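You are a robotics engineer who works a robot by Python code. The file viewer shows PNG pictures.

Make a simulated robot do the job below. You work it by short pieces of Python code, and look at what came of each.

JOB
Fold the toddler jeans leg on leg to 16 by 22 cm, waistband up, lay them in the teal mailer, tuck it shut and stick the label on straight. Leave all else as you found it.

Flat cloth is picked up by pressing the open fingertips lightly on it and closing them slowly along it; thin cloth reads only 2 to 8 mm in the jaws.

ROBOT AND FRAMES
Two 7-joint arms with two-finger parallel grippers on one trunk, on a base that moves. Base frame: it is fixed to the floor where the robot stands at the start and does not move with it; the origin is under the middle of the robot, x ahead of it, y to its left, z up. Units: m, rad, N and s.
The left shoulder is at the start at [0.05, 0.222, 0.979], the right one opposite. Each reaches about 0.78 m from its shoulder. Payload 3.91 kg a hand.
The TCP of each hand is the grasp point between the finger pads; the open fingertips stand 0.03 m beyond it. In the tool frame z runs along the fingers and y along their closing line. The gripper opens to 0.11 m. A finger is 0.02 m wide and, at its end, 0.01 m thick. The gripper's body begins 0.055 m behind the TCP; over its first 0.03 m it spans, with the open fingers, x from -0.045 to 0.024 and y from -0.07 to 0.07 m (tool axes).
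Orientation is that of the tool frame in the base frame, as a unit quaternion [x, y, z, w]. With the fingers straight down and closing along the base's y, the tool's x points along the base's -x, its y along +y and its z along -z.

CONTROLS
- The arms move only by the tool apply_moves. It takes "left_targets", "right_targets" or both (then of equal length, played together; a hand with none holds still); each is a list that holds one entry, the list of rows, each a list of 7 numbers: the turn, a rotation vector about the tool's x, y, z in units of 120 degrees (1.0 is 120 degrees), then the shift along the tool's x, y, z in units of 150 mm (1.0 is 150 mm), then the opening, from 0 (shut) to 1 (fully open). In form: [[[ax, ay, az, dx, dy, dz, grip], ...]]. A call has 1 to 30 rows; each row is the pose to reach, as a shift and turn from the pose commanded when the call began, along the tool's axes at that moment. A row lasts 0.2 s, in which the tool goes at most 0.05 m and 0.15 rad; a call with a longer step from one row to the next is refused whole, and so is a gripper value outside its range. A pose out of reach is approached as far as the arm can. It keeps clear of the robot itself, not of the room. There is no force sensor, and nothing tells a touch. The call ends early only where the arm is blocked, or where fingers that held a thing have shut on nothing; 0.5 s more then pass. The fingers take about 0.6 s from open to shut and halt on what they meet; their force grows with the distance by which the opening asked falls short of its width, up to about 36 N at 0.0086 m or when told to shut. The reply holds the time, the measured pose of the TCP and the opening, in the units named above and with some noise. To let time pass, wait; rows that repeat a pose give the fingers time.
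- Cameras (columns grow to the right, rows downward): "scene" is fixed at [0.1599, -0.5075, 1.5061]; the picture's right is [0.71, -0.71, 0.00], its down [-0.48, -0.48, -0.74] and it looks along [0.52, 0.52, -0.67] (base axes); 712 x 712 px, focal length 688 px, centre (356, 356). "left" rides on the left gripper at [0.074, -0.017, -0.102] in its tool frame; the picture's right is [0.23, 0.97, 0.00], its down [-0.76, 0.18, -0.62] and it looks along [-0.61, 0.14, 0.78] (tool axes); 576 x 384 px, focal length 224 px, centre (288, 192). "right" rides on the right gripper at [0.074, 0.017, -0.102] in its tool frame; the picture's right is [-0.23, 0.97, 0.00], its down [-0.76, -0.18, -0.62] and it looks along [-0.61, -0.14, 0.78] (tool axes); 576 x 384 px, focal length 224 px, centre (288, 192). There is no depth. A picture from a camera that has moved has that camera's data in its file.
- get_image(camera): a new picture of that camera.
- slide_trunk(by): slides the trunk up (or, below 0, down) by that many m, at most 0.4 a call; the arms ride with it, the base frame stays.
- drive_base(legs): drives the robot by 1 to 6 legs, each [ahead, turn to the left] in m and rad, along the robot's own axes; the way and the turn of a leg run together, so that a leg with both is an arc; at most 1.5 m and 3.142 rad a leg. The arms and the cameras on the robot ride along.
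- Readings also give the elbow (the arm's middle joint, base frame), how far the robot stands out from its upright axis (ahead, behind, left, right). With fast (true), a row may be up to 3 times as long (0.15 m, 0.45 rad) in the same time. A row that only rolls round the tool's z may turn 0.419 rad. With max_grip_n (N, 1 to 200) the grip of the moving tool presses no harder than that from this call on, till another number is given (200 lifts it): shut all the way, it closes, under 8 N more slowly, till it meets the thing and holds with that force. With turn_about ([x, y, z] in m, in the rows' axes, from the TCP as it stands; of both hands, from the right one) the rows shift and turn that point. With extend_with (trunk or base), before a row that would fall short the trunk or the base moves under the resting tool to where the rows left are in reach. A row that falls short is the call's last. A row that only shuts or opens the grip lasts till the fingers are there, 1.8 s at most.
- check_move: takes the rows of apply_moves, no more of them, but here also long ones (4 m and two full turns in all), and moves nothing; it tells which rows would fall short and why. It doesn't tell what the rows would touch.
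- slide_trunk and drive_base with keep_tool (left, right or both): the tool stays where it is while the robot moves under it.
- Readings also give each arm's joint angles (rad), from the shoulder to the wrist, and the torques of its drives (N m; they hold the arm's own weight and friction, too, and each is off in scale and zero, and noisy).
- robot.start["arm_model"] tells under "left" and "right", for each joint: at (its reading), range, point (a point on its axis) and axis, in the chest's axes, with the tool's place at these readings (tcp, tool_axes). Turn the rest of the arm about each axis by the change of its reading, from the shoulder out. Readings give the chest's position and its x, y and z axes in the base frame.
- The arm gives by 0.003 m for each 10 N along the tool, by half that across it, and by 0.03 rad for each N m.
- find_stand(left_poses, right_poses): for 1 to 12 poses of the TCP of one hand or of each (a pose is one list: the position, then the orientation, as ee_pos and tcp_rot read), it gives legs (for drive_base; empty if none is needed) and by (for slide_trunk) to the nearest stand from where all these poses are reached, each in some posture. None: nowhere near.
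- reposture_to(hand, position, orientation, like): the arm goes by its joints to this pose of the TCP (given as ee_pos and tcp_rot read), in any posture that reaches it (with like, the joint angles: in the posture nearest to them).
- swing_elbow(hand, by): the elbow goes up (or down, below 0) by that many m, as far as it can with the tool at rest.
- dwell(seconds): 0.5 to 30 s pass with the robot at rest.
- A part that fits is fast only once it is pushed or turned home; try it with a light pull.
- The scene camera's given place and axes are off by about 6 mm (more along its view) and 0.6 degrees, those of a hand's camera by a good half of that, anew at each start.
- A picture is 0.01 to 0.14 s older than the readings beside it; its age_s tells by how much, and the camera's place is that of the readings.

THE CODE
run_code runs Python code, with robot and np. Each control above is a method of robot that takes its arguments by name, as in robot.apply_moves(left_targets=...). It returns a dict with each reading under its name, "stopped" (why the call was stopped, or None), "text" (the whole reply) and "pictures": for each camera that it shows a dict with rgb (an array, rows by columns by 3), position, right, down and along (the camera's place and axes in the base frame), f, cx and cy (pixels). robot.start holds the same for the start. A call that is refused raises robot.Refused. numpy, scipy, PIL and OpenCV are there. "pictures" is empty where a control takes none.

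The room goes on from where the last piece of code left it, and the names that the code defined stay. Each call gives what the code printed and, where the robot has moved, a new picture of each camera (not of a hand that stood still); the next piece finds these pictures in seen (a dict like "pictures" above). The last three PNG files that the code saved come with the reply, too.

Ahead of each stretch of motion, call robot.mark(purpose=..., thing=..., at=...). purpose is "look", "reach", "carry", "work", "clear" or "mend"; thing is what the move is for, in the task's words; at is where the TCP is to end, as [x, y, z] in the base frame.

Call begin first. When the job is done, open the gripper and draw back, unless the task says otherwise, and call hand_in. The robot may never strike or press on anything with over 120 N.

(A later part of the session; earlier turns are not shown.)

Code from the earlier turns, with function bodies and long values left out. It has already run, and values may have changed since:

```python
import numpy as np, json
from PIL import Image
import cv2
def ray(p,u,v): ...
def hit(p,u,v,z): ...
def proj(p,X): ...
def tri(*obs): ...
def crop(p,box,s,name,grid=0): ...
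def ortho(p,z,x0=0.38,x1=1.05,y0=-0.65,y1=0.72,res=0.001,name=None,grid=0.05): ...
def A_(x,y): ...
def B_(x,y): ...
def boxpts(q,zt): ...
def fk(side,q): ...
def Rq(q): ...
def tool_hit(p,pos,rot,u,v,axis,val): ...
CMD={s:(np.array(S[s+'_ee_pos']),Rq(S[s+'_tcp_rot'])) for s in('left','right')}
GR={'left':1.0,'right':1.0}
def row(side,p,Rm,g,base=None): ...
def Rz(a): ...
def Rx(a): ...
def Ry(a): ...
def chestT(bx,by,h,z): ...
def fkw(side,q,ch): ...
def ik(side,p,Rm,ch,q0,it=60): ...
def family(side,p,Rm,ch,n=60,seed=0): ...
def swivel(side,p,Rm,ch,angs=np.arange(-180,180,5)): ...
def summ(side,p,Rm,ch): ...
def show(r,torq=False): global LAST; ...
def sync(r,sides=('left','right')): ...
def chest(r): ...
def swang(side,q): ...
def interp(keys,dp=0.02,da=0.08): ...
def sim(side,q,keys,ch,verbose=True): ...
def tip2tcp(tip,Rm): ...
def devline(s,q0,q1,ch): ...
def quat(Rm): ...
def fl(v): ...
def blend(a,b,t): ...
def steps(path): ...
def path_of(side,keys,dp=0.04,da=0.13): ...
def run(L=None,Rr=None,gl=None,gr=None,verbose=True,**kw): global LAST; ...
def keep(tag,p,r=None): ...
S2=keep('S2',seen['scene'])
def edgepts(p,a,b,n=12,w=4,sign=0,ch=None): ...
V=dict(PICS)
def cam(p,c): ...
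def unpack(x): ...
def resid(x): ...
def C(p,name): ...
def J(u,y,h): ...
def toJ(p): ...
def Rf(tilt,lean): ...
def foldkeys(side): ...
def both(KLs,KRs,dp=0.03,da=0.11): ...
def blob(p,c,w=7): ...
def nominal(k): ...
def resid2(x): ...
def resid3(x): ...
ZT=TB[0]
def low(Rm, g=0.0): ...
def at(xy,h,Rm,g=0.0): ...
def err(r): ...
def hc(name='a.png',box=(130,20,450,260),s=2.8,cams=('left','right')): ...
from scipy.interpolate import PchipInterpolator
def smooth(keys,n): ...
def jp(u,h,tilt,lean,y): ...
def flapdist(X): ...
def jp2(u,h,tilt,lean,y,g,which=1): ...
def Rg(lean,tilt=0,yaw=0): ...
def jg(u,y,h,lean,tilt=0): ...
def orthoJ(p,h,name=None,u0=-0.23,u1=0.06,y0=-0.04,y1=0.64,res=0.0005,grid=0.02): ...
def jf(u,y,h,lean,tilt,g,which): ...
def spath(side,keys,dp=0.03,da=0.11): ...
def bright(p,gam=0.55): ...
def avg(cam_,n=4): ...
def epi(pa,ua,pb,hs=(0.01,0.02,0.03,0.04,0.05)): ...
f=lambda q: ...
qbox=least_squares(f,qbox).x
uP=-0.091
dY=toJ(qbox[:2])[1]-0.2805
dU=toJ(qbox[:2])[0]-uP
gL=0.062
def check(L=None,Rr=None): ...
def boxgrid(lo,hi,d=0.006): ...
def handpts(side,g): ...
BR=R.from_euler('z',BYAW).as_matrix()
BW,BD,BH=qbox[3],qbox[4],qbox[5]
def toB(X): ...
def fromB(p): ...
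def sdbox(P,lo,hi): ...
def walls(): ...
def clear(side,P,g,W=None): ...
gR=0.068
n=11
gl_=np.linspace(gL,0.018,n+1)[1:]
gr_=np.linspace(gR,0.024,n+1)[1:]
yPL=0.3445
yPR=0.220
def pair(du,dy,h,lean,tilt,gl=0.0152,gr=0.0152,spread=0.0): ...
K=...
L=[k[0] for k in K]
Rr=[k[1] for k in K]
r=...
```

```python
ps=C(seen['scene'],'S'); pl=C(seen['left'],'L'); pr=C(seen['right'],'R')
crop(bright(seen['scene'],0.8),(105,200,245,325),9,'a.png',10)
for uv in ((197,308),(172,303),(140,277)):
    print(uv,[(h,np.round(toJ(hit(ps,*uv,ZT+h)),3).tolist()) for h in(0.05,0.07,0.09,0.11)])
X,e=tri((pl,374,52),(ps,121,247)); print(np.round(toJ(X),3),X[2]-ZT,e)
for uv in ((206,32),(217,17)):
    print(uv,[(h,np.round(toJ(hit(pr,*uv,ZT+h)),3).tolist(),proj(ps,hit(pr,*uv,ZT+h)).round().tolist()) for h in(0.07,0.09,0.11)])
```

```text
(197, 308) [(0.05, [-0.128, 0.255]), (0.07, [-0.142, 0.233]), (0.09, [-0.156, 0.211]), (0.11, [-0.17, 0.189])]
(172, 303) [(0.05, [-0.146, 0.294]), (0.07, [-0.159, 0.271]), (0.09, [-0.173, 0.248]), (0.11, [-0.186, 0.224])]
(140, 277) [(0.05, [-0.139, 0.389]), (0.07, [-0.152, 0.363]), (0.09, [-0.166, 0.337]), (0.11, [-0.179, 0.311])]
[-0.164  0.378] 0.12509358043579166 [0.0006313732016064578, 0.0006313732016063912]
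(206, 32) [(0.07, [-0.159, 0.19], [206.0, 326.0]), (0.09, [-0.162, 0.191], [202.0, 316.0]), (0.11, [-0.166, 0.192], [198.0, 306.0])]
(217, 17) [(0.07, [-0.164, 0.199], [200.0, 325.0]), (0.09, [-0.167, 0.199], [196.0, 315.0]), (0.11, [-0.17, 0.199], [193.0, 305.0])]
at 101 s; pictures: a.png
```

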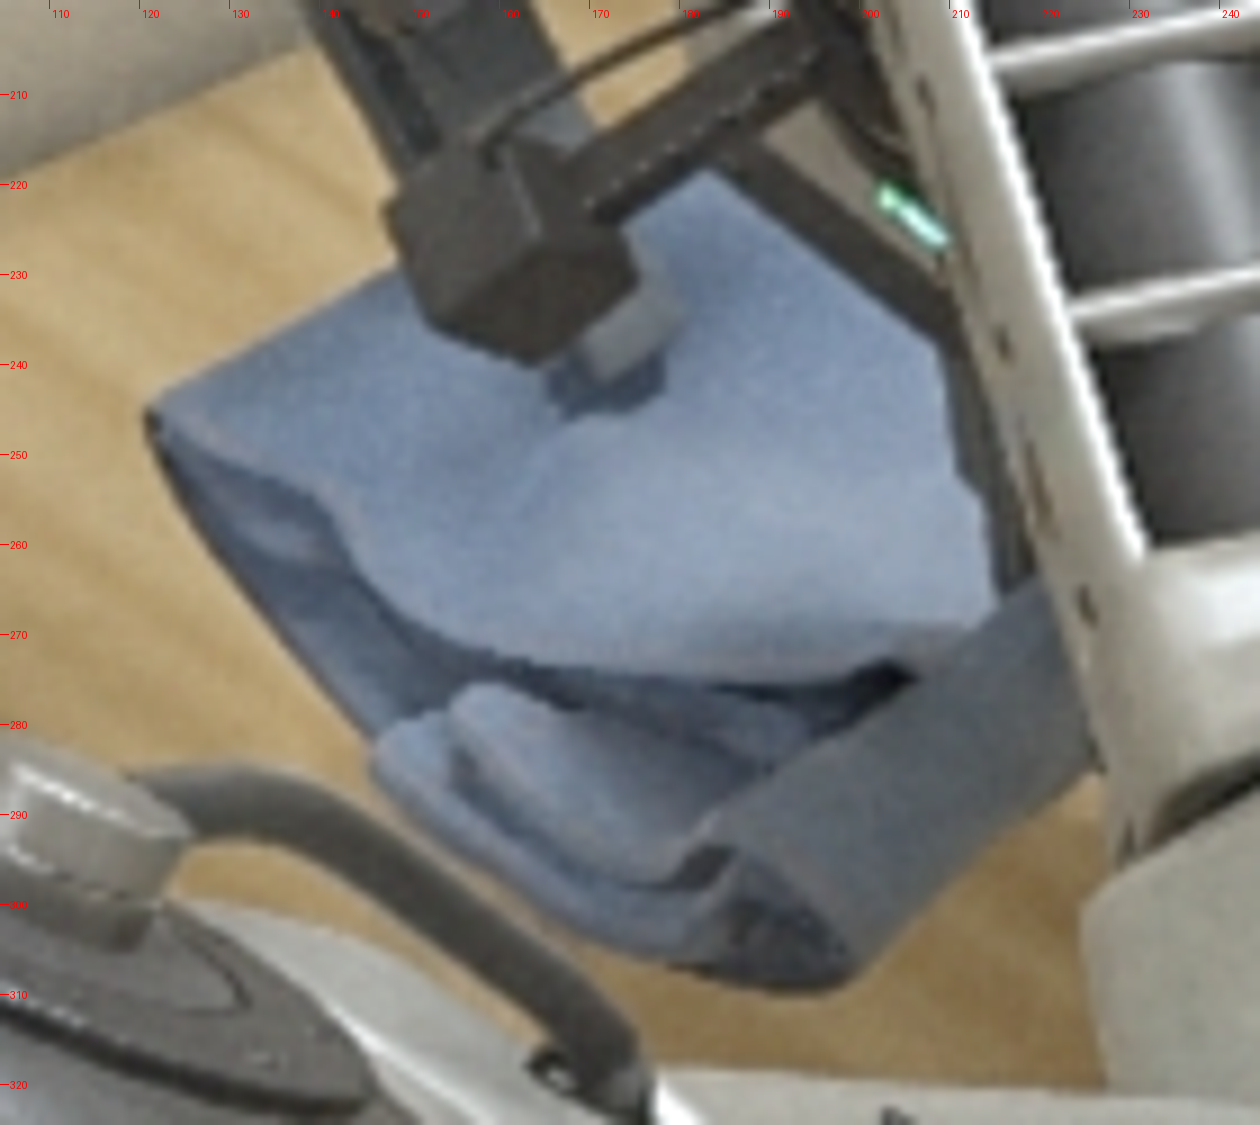

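```python
dY=toJ(qbox[:2])[1]-0.2805; dU=0.006
kk=[(0,0,0.12,10),(-0.006,-0.06,0.145,12),(-0.012,-0.2,0.153,14),(-0.012,-0.33,0.153,14),(-0.004,dY+0.025,0.15,13),(dU-0.002,dY,0.13,11)]
Q=PchipInterpolator(np.r_[0,np.cumsum(np.linalg.norm(np.diff(np.array(kk)[:,:3],axis=0),axis=1))],kk)
s_=np.linspace(0,1,23)[1:]; s_=(s_*s_*(3-2*s_)*0.7+0.3*s_)*Q.x[-1]
K=[pair(a,b,c,(13,13),t) for a,b,c,t in Q(s_)]; L=[k[0] for k in K]; Rr=[k[1] for k in K]
print(steps([CMD['left']]+L),steps([CMD['right']]+Rr))
_,res=sim('left',r['left_joint angles'],[CMD['left']]+L[3::6],chest(r)); sim('right',r['right_joint angles'],[CMD['right']]+Rr[3::6],chest(r))
if clear('left',L,0.015)>0.015 and clear('right',Rr,0.015)>0.015 and check(L,Rr):
    r=run(L,Rr); err(r)
```

```text
(np.float64(0.02931874014759674), 0.018245326338479296) (np.float64(0.02931874014759674), 0.018245326338479313)
    [0.606 0.302 0.969] q [ 0.38  0.8  -0.31  2.09  1.04 -1.73  0.69] sw 48 elb [0.345 0.487 1.031] ely 0.487 0.502 
    [0.607 0.148 0.978] q [ 0.6   0.42 -0.67  2.1   0.75 -1.88  1.  ] sw 42 elb [0.421 0.386 1.   ] ely 0.386 0.482 
    [ 0.618 -0.021  0.978] q [ 0.78 -0.04 -0.93  1.71  0.54 -1.84  1.16] sw 40 elb [0.468 0.248 1.016] ely 0.248 0.378 
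    [ 0.639 -0.11   0.956] q [ 0.87 -0.3  -0.98  1.25  0.51 -1.66  1.14] sw 42 elb [0.473 0.173 1.048] ely 0.173 0.241 
    [0.614 0.15  0.975] q [ 0.79 -0.08 -0.93  1.64  0.59 -1.83  1.07] sw 40 elb [ 0.473 -0.126  1.019] ely -0.126 -0.095 
    [ 0.616 -0.004  0.984] q [ 0.66  0.33 -0.71  2.03  0.75 -1.89  0.94] sw 40 elb [ 0.444 -0.251  1.003] ely -0.251 -0.134 
    [ 0.627 -0.174  0.984] q [ 0.47  0.75 -0.34  2.05  1.04 -1.77  0.61] sw 46 elb [ 0.376 -0.365  1.029] ely -0.365 -0.259 
    [ 0.648 -0.263  0.962] q [ 0.42  0.87 -0.24  1.81  1.14 -1.69  0.33] sw 48 elb [ 0.356 -0.392  1.048] ely -0.392 -0.369 
left {}
right {}
check: every row is in reach
t 105.8 stopped None base [0.2057, 0.0556, 0.01] chest [0.204, 0.0527, 1.2194] out [0.48, 0.29, 0.29, 0.55]
  left [0.6399, -0.1111, 0.9549] [-0.018, 0.989, -0.11, 0.1] gap 0.015 elb [0.485, 0.182, 1.059] q [0.932, -0.269, -1.061, 1.246, 0.611, -1.616, 1.204] 
  right [0.6481, -0.263, 0.9614] [-0.038, 0.988, 0.114, 0.095] gap 0.0117 elb [0.353, -0.422, 1.094] q [0.536, 1.052, -0.496, 1.82, 1.286, -1.497, 0.408] 
  err left [ 0.7 -0.6 -0.8] mm [-0.    -0.003  0.001] [11.73, -4.53, 4.18, 4.21, -0.23, 0.1, 0.06] gap 0.015
  err right [ 0.1  0.2 -0.3] mm [-0.002 -0.006 -0.004] [8.94, 7.24, 5.74, 2.46, -0.11, 0.36, 0.14] gap 0.0117
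at 106 s; pictures: scene, right, left
```

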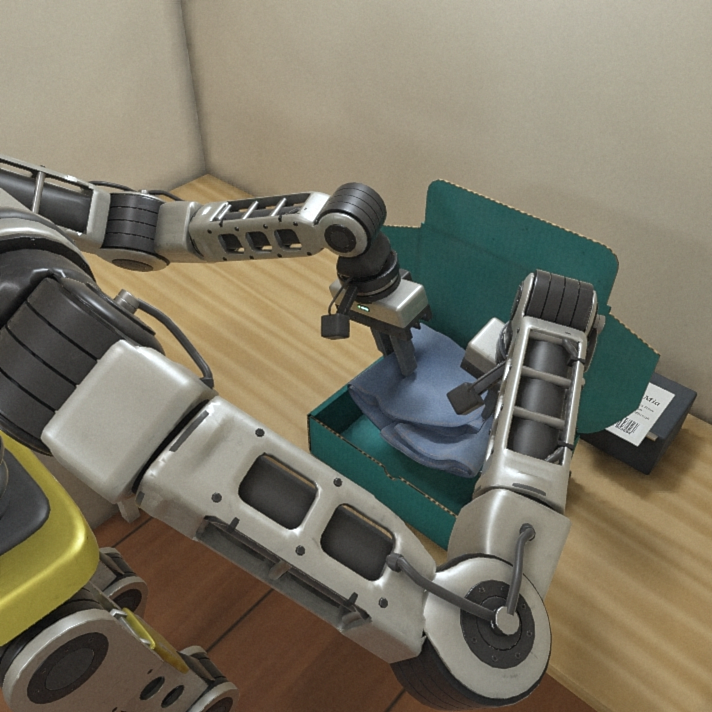

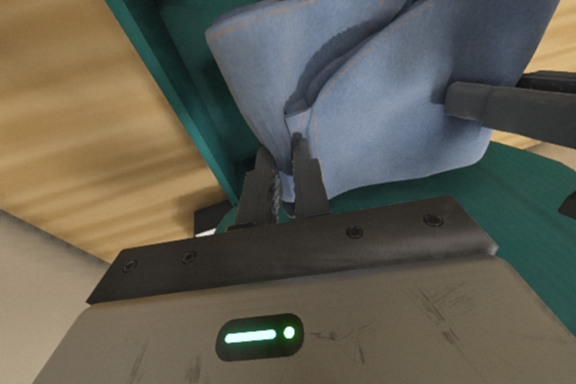

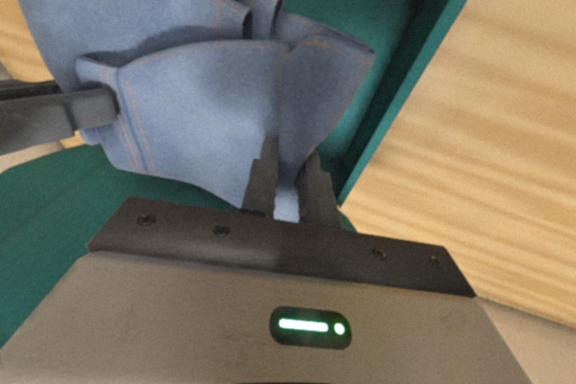

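```python
kk=[(0.003,0.118,11,0),(0.001,0.10,10.5,0),(0.0,0.082,10,0),(0.0,0.066,9,0.0005),(0.001,0.052,8,0.001),(0.003,0.04,7,0.002),(0.005,0.031,6,0.003),(0.006,0.024,6,0.003),(0.006,0.021,6,0.003)]
K=[pair(du,dY,h,(12,12),t,gr=0.012,spread=s_) for du,h,t,s_ in kk]; L=[k[0] for k in K]; Rr=[k[1] for k in K]
if clear('left',L,0.015)>0.006 and clear('right',Rr,0.012)>0.006 and check(L,Rr):
    r=run(L,Rr); err(r); crop(robot.get_image(camera='scene')['pictures']['scene'],(300,300,560,560),5,'a.png',20)
```

```text
left {'Lwall': (0.0124, 'body', 8)}
right {'Rwall': (0.0175, 'body', 8)}
check: every row is in reach
t 108.1 stopped None base [0.2057, 0.0556, 0.01] chest [0.2034, 0.0529, 1.2188] out [0.49, 0.29, 0.29, 0.52]
  left [0.6435, -0.1083, 0.8483] [-0.023, 0.993, -0.105, 0.056] gap 0.0153 elb [0.466, 0.173, 1.038] q [0.838, -0.297, -1.112, 0.948, 0.623, -1.37, 1.086] 
  right [0.6529, -0.2636, 0.8545] [-0.035, 0.993, 0.105, 0.048] gap 0.0118 elb [0.363, -0.395, 1.056] q [0.485, 0.904, -0.616, 1.574, 1.161, -1.391, 0.29] 
  err left [ 0.1 -0.6  1. ] mm [-0.004 -0.002 -0.   ] [9.6, -4.42, 2.89, 3.46, -0.22, -0.12, 0.02] gap 0.0153
  err right [0.6 0.3 0.8] mm [-0.002  0.002  0.002] [8.05, 6.3, 4.02, 2.3, -0.21, 0.26, 0.08] gap 0.0118
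at 108 s; pictures: scene, right, left, a.png
```

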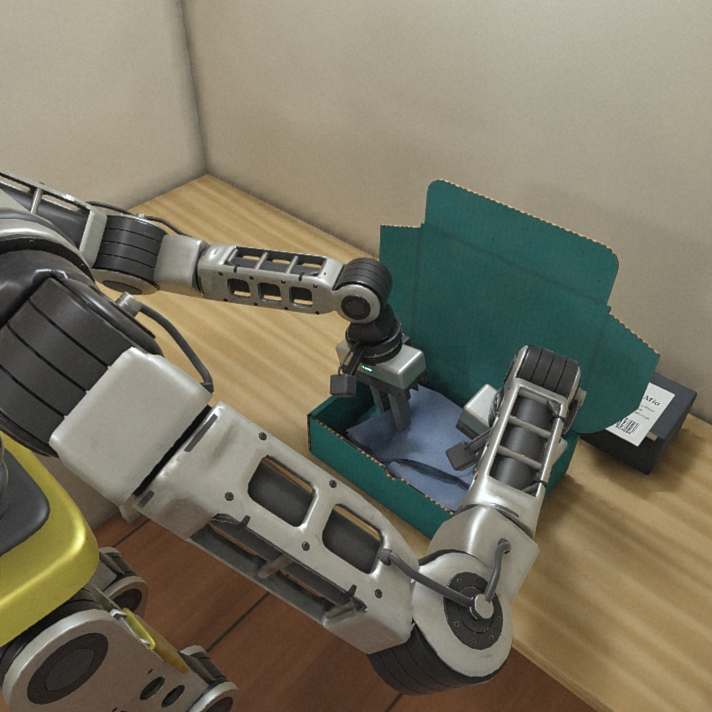

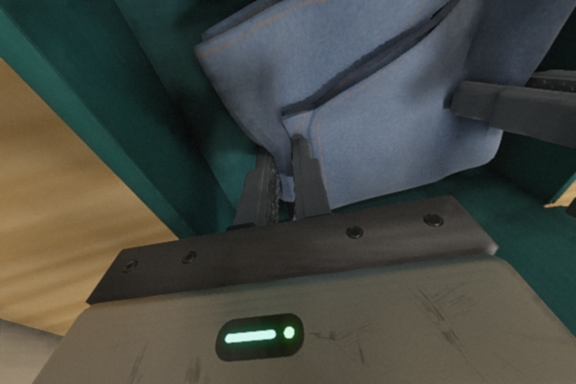

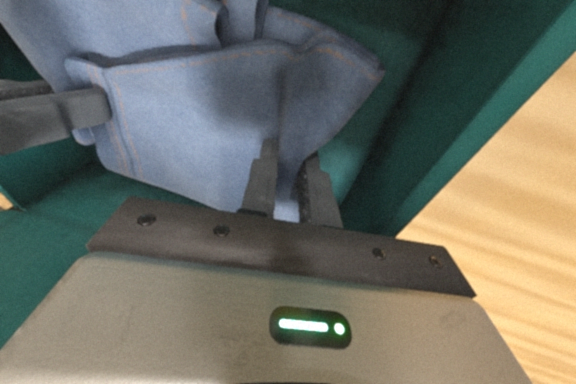

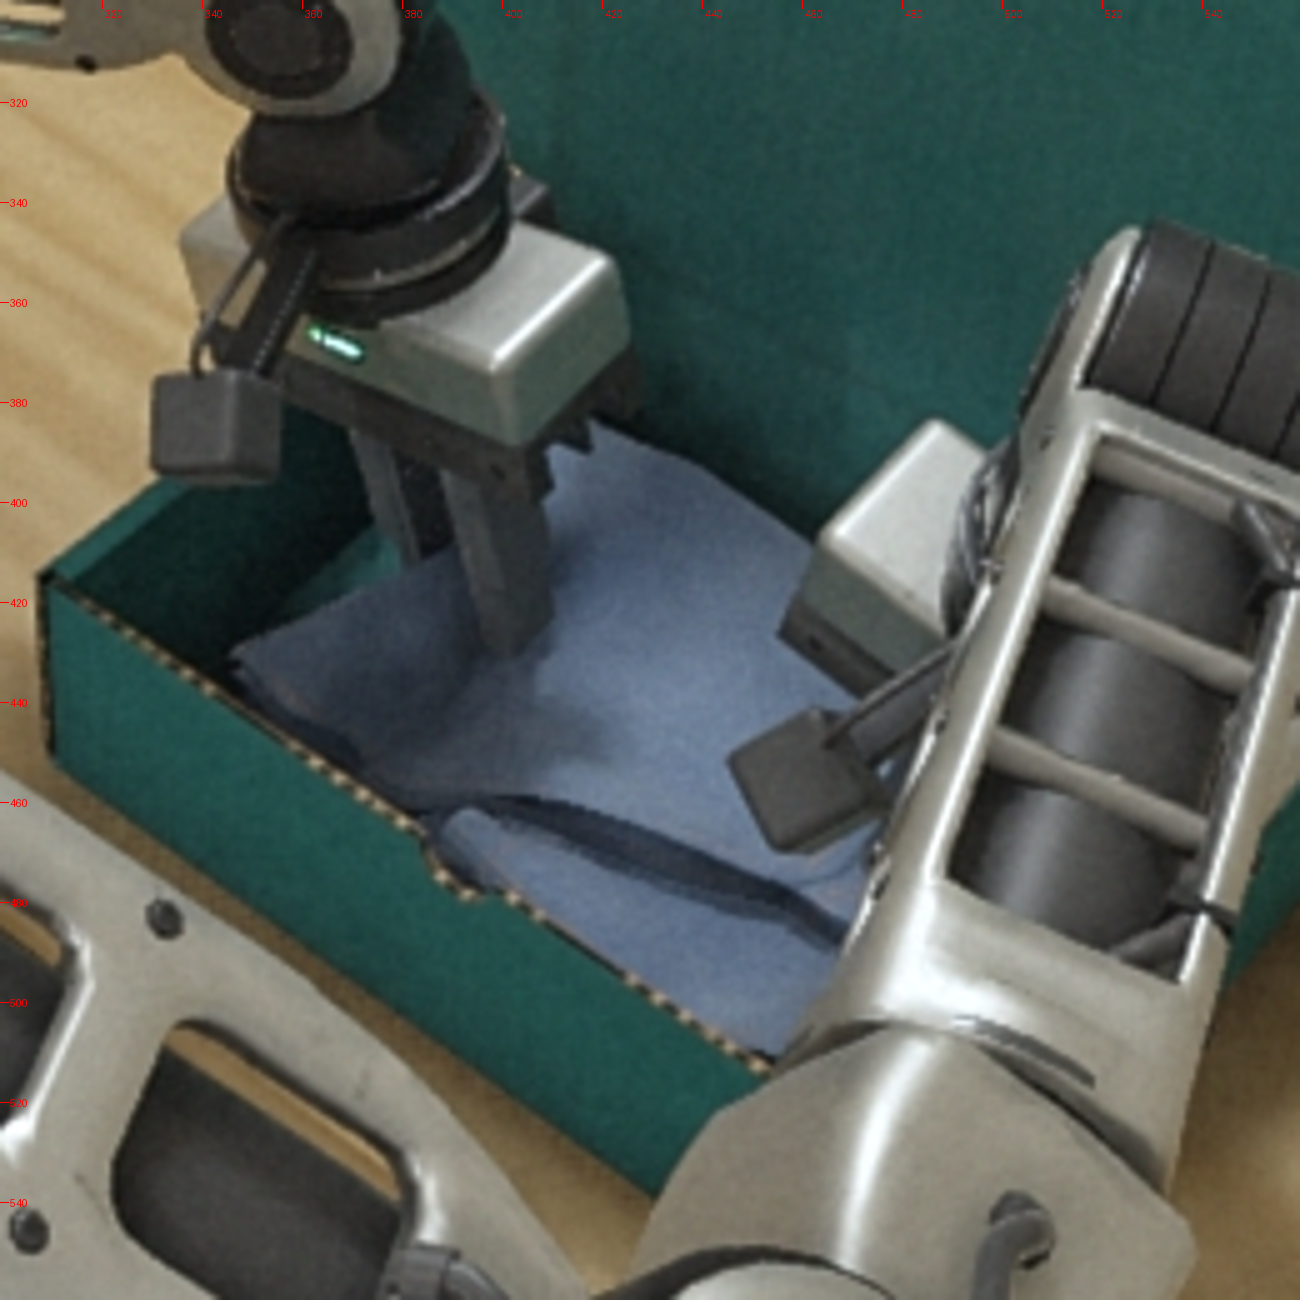

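```python
n=5; T=np.linspace(1/n,1,n); gl_=0.015+T*(0.040-0.015); gr_=0.012+T*(0.042-0.012)
K=[pair(0.006,dY,0.021+0.002*t,(12-13*t,12-13*t),6,gl=a,gr=b,spread=0.003-0.002*t) for t,a,b in zip(T,gl_,gr_)]
K+=[pair(0.006+du,dY,h,(l,l),t,gl=0.040,gr=0.042,spread=s_) for du,h,l,t,s_ in((0,0.032,-1,6,0.001),(0,0.046,-1,6,0.001),(-0.002,0.066,0,7,0.001),(-0.006,0.088,2,9,0.003),(-0.012,0.108,5,12,0.008))]
L=[k[0] for k in K]; Rr=[k[1] for k in K]; GL=list(gl_)+[0.04]*5; GRr=list(gr_)+[0.042]*5
robot.mark(purpose='clear',thing='folded jeans',at=fl(Rr[-1][0]))
if clear('left',L,GL)>0.003 and clear('right',Rr,GRr)>0.003 and check(L,Rr):
    r=run(L,Rr,gl=[g/0.11 for g in GL],gr=[g/0.11 for g in GRr],max_grip_n=200); err(r); crop(robot.get_image(camera='scene')['pictures']['scene'],(300,300,560,560),5,'a.png',20)
```

```text
left {'Lwall': (0.0065, 'f+', 6)}
right {'Rwall': (0.008, 'f-', 5)}
check: every row is in reach
!! time_s: 110.3
left_ee_pos: [0.6433, -0.1051, 0.8515]
left_tcp_rot: [-0.027, 0.998, -0.005, 0.052]
left_finger_gap: 0.0405
left_joint angles: [1.072, -0.391, -1.475, 0.74, 0.955, -1.374, 1.206]
left_joint torques: [10.94, -3.92, 4.14, 2.28, -0.22, -0.08, 0.01]
left_elbow: [0.489, 0.146, 1.093]
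left hand out of reach, approached as far as the arm can: row 6 (row 6: the arm would meet the robot's body; short by 0.01 m and 0.035 rad)
right_ee_pos: [0.6527, -0.2703, 0.8662]
right_tcp_rot: [-0.028, 0.998, -0.005, 0.053]
right_finger_gap: 0.0423
right_joint angles: [0.543, 0.901, -0.696, 1.672, 0.949, -1.501, 0.45]
right_joint torques: [9.8, 6.61, 4.95, 3.37, -0.04, 0.02, 0.07]
right_elbow: [0.372, -0.393, 1.06]
left joints allow a turn about the tool's z of: [4.189, 0.0]
right joints allow a turn about the tool's z of: [3.84, -3.491]
trunk travel left (down, up): [-0.462, 0.021]
robot x, y, heading: [0.2057, 0.0556, 0.01]
stands out: [0.48, 0.29, 0.29, 0.52]
chest position: [0.2037, 0.0526, 1.219]
chest axes: [[0.9999, 0.0102, 0.0001], [-0.0102, 0.9999, 0.0001], [-0.0001, -0.0001, 1.0]]
t 110.3 stopped None base [0.2057, 0.0556, 0.01] chest [0.2037, 0.0526, 1.219] out [0.48, 0.29, 0.29, 0.52]
  left [0.6433, -0.1051, 0.8515] [-0.027, 0.998, -0.005, 0.052] gap 0.0405 elb [0.489, 0.146, 1.093] q [1.072, -0.391, -1.475, 0.74, 0.955, -1.374, 1.206] 
  right [0.6527, -0.2703, 0.8662] [-0.028, 0.998, -0.005, 0.053] gap 0.0423 elb [0.372, -0.393, 1.06] q [0.543, 0.901, -0.696, 1.672, 0.949, -1.501, 0.45] 
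  err left [0. 0. 0.] mm [0. 0. 0.] [10.94, -3.92, 4.14, 2.28, -0.22, -0.08, 0.01] gap 0.0405
  err right [0. 0. 0.] mm [0. 0. 0.] [9.8, 6.61, 4.95, 3.37, -0.04, 0.02, 0.07] gap 0.0423
at 110 s; pictures: scene, right, left, a.png
```

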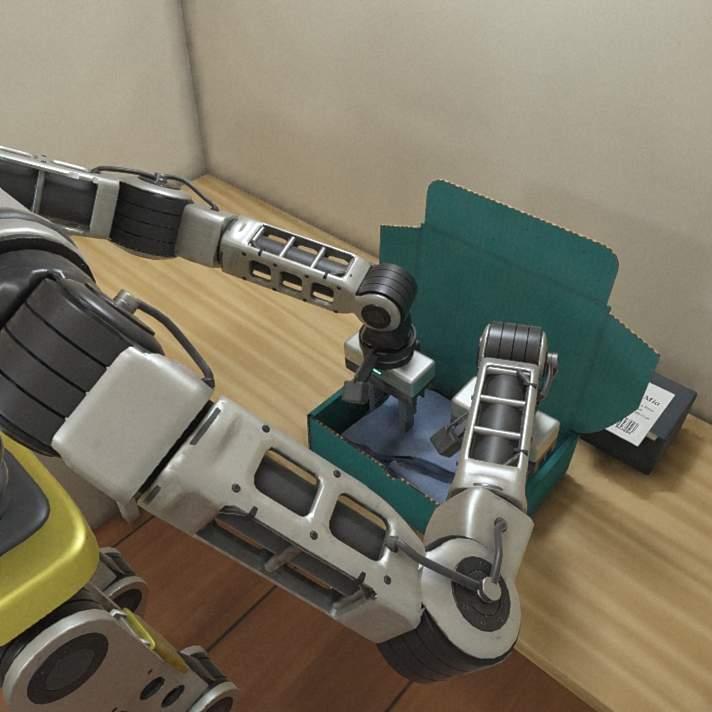

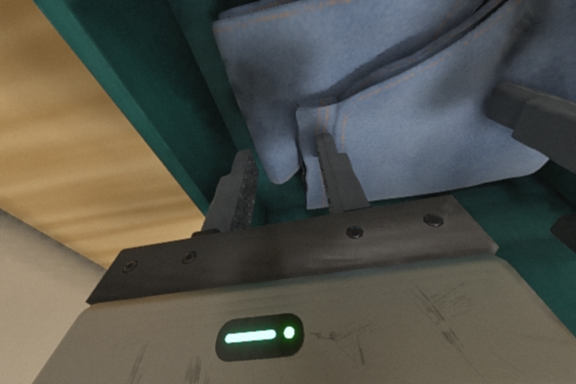

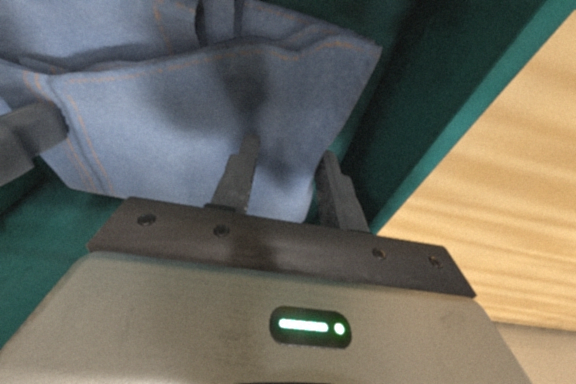

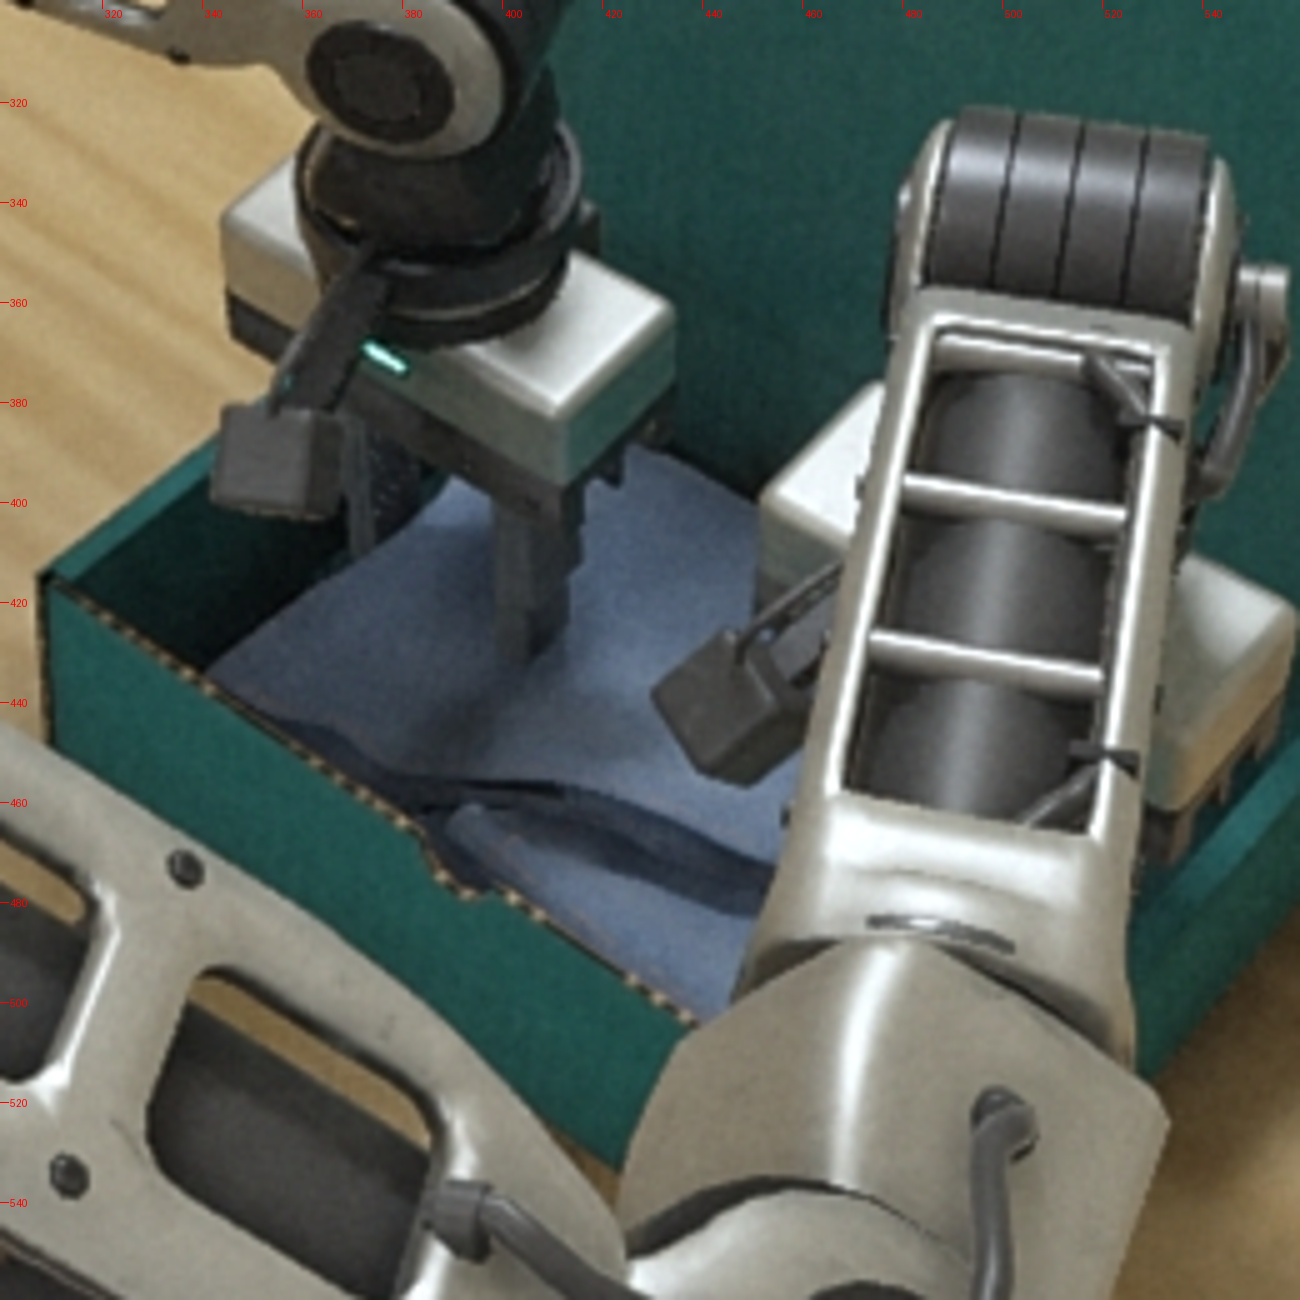

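```python
K=[pair(0.006+du,dY,h,(l,l2),t,gl=0.040,gr=0.042,spread=s_) for du,h,l,l2,t,s_ in((0,0.033,2,0,8,0.0),(0,0.047,4,1,10,0.0),(-0.002,0.066,7,3,12,0.0),(-0.006,0.088,11,5,15,0.003),(-0.012,0.11,15,8,19,0.012),(-0.02,0.125,18,10,23,0.025))]
L=[k[0] for k in K]; Rr=[k[1] for k in K]
GR['left']=0.04/0.11; GR['right']=0.042/0.11
print(steps([CMD['left']]+L),steps([CMD['right']]+Rr))
robot.mark(purpose='clear',thing='folded jeans',at=fl(Rr[-1][0]))
if clear('left',L,0.04)>0.003 and clear('right',Rr,0.042)>0.003 and check(L,Rr):
    r=run(L,Rr); err(r); crop(robot.get_image(camera='scene')['pictures']['scene'],(300,300,560,560),5,'a.png',20)
```

```text
(np.float64(0.02357702093153309), 0.09872070478759022) (np.float64(0.023957753800921622), 0.08726008166433556)
left {'Lwall': (0.005, 'f+', 1)}
right {'Rwall': (0.0082, 'f-', 1)}
check: every row is in reach
t 112.0 stopped None base [0.2057, 0.0556, 0.01] chest [0.2039, 0.0528, 1.2202] out [0.44, 0.29, 0.29, 0.58]
  left [0.6152, -0.0716, 0.9438] [0.001, 0.968, -0.146, 0.202] gap 0.0404 elb [0.519, 0.269, 1.088] q [1.105, 0.037, -1.473, 1.651, 0.705, -1.377, 1.573] 
  right [0.6281, -0.3001, 0.9543] [-0.046, 0.975, 0.09, 0.197] gap 0.0423 elb [0.294, -0.455, 1.146] q [0.213, 1.325, -0.38, 1.972, 1.278, -1.084, 0.4] 
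  err left [-0.3  1.  -0.5] mm [ 0.002 -0.001  0.005] [9.98, -3.03, 6.09, 2.35, -0.36, 0.32, 0.0] gap 0.0404
  err right [0.8 1.2 0.8] mm [-0.002 -0.002  0.   ] [7.01, 9.15, 5.31, 1.84, -0.08, 0.32, 0.09] gap 0.0423
at 112 s; pictures: scene, right, left, a.png
```

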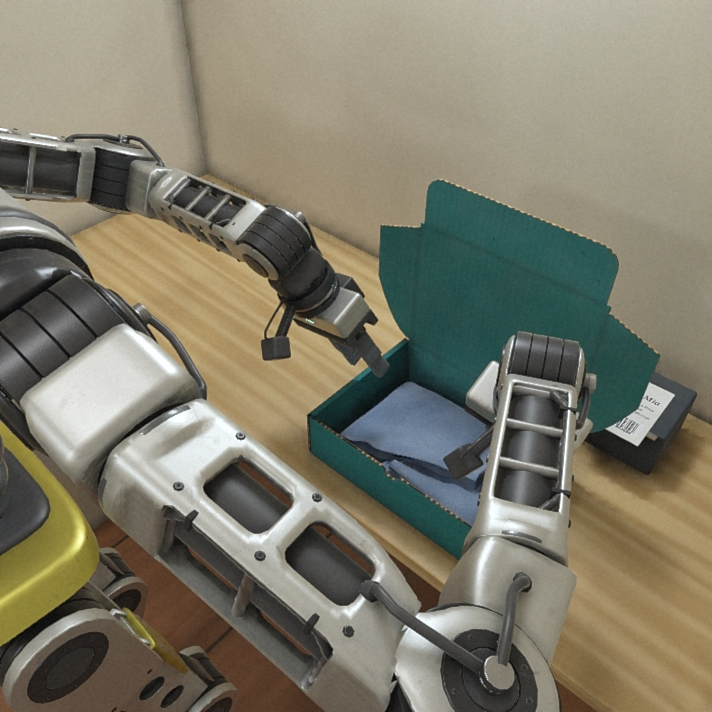

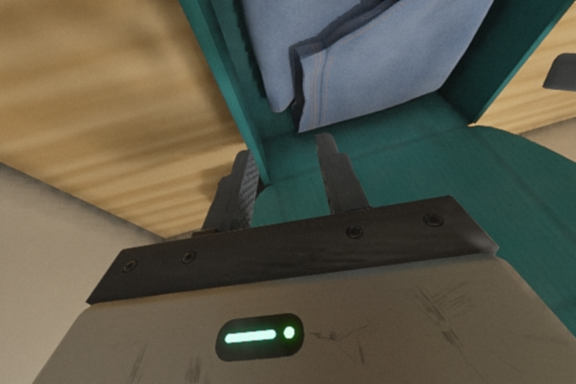

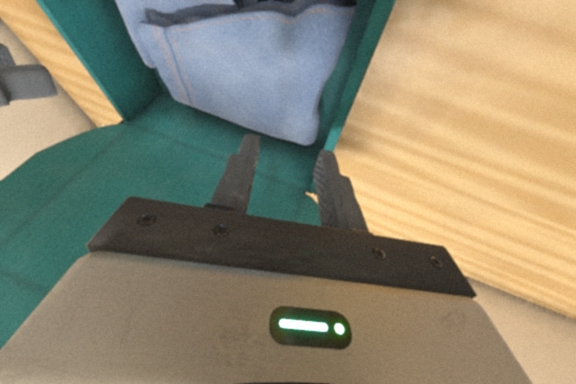

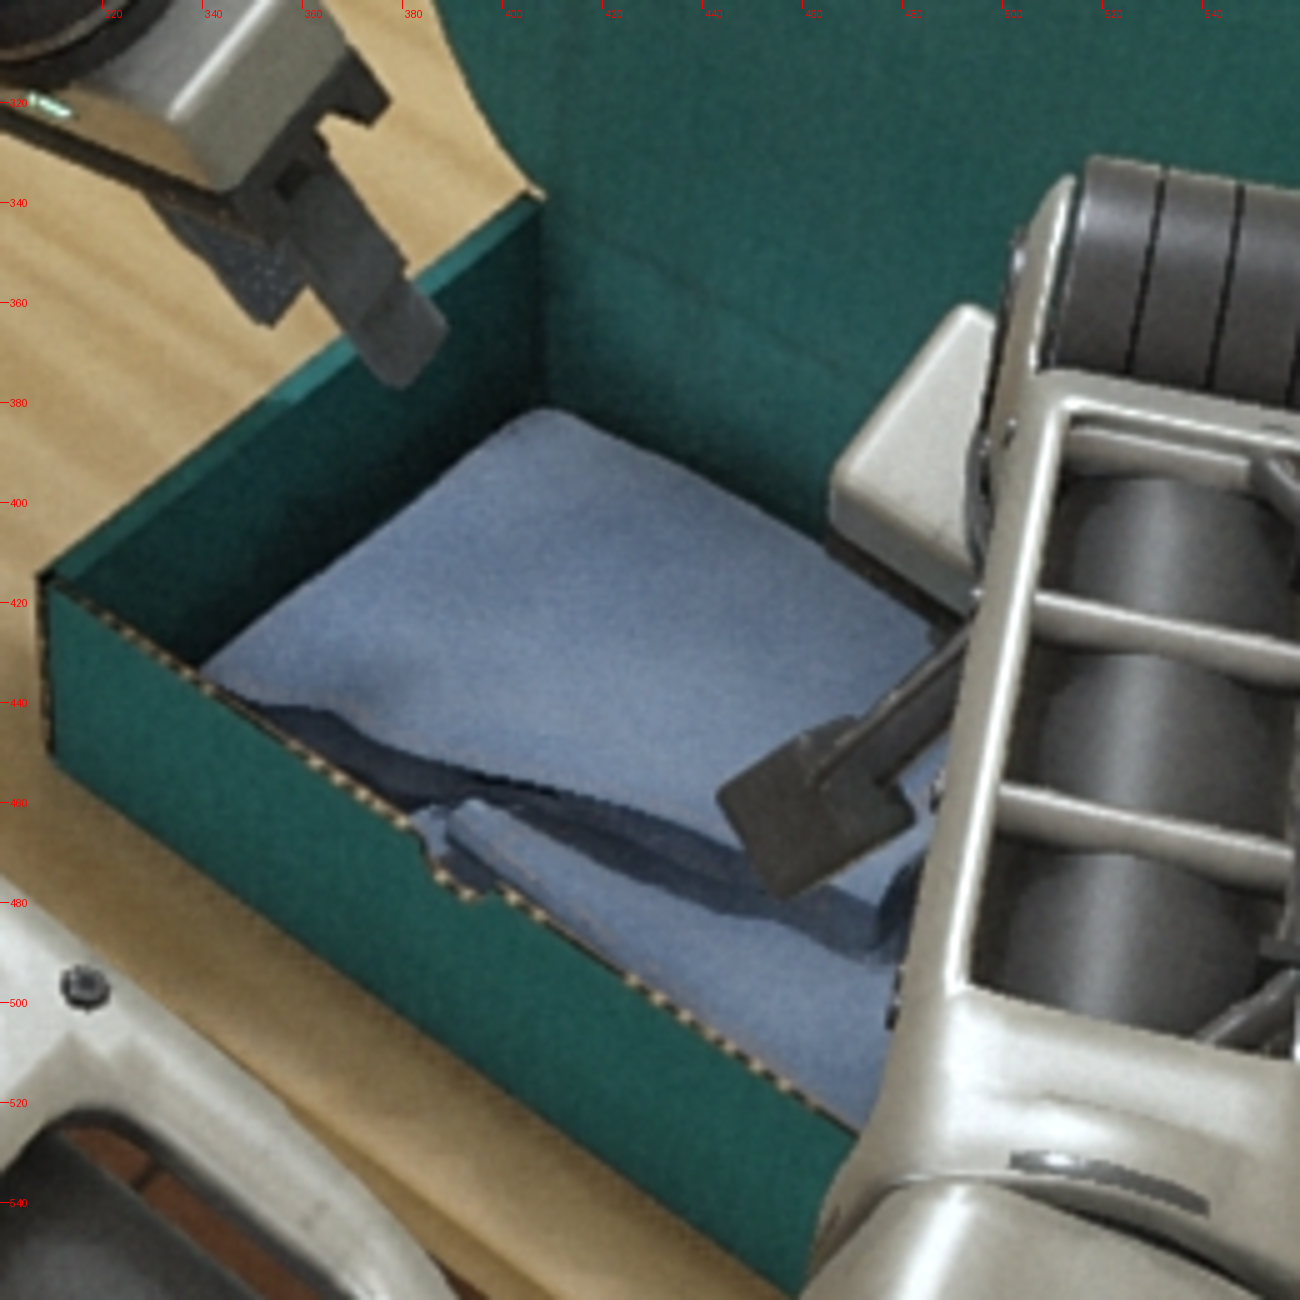

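```python
V['L16']=avg('left',3); V['R16']=avg('right',3); V['S16']=avg('scene',3)
kw=dict(u0=-0.21,u1=0.04,y0=-0.35,y1=-0.02,res=0.0006)
ims=[orthoJ(C(bright(V[k],0.8),k),0.025,**kw) for k in('S16','L16','R16')]
Image.fromarray(np.hstack(ims)).save('a.png')
pr0=C(V['R0'],'R')
print('table right edge',hit(pr0,62,222,ZT),hit(pr0,108,258,ZT))
print('floor line',[hit(pr0,*uv,0) for uv in((150,40),(186,93),(228,168))])
pr=C(V['R16'],'R'); print('table edge in R16',hit(pr,0,207,ZT),hit(pr,160,241,ZT))
crop(V['R0'],(0,0,300,300),4,'b.png',20)
```

```text
table right edge [ 0.5311 -0.5945  0.7987] [ 0.6557 -0.5929  0.7987]
floor line [array([ 0.2792, -0.6528,  0.    ]), array([ 0.4999, -0.6134,  0.    ]), array([ 0.9341, -0.5846,  0.    ])]
table edge in R16 [ 0.7577 -0.6721  0.7987] [ 0.9908 -0.5922  0.7987]
at 112 s; pictures: a.png, b.png
```

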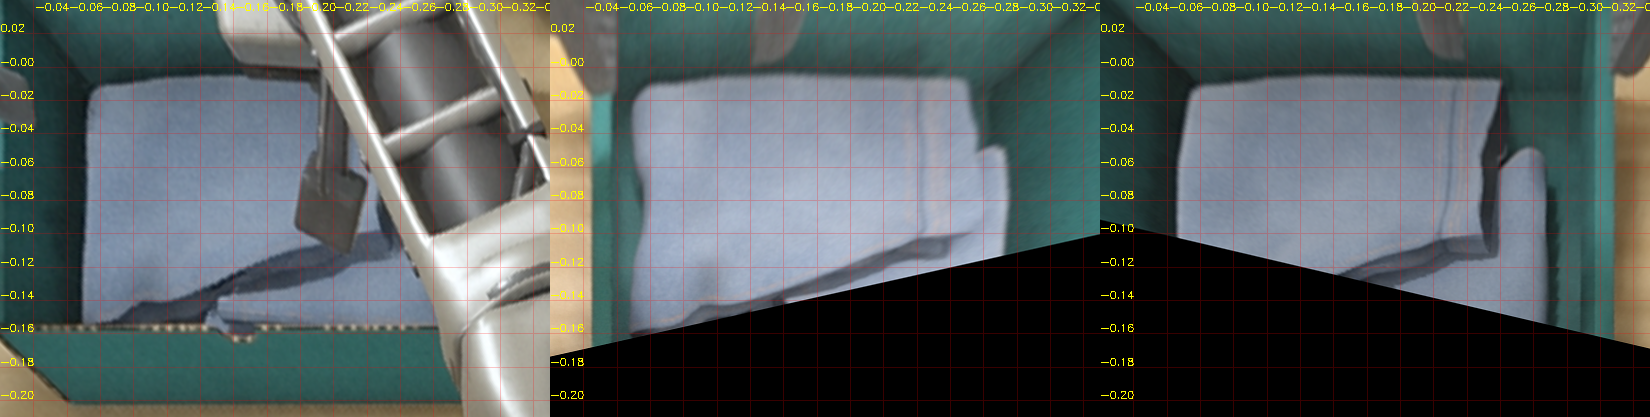

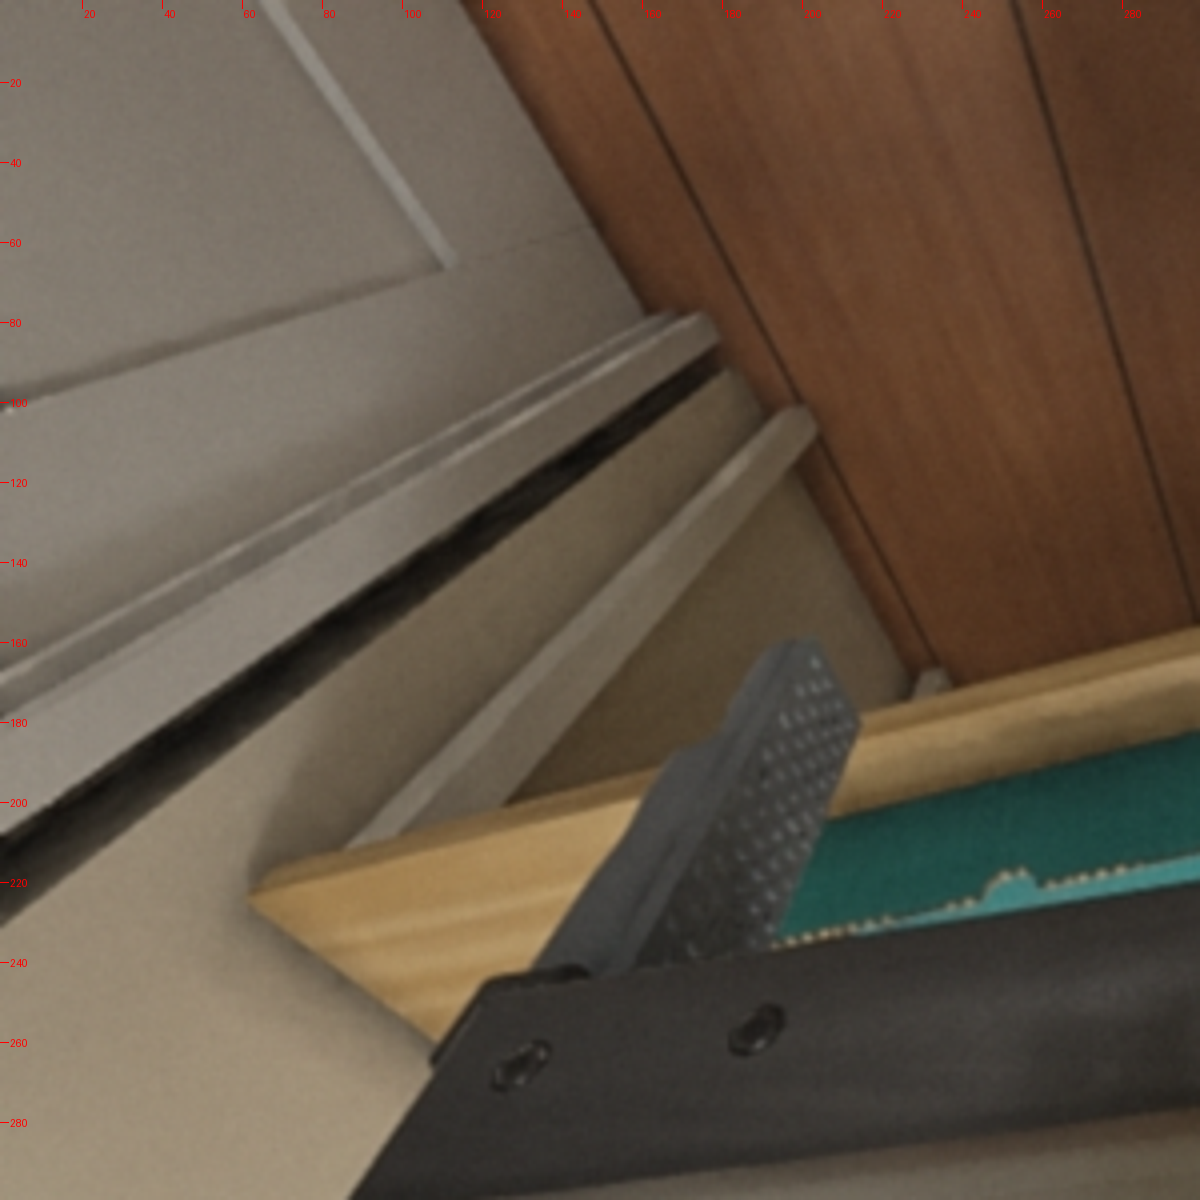

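```python
def planeimg(p,O,ea,eb,a0,a1,b0,b1,res=0.0004,grid=0.02):
    A=np.arange(a1,a0,-res); B=np.arange(b1,b0,-res); AA,BB=np.meshgrid(A,B)
    X=O+AA[...,None]*ea+BB[...,None]*eb; uv=proj(p,X).astype(np.float32); uv[(X-p['position'])@p['along']<0.01]=-10
    im=cv2.remap(np.ascontiguousarray(p['rgb']),uv[...,0]-.5,uv[...,1]-.5,cv2.INTER_CUBIC); ov=im.copy()
    for x in np.arange(np.ceil(b0/grid)*grid,b1,grid):
        k=int(round((b1-x)/res)); cv2.line(ov,(0,k),(im.shape[1],k),(255,0,0),1)
        for I in(im,ov): cv2.putText(I,'%.2f'%x,(0,k-2),0,.35,(255,255,0),1)
    for y in np.arange(np.ceil(a0/grid)*grid,a1,grid):
        k=int(round((a1-y)/res)); cv2.line(ov,(k,0),(k,im.shape[0]),(255,0,0),1)
        for I in(im,ov): cv2.putText(I,'%.2f'%y,(k+2,10),0,.35,(255,255,0),1)
    return cv2.addWeighted(ov,.2,im,.8,0)
Sm=dict(S2); Sm['rgb']=np.mean([V[k]['rgb'] for k in('S2','S7','S10','S11','S13','S14','S15')],0).astype(np.uint8)
q=dict(Sm); q['rgb']=np.clip((Sm['rgb'].astype(float)-25)*2.4,0,255).astype(np.uint8)
Image.fromarray(planeimg(C(q,'S'),fromB([BD/2-0.001,0,BH]),BR[:,1],np.array([0,0,1.]),-0.22,0.22,-0.04,0.29,0.00033)).save('a.png')
V['Sm']=Sm
crop(Sm,(570,350,712,490),9,'b.png',10)
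```

```text
at 112 s; pictures: a.png, b.png
```

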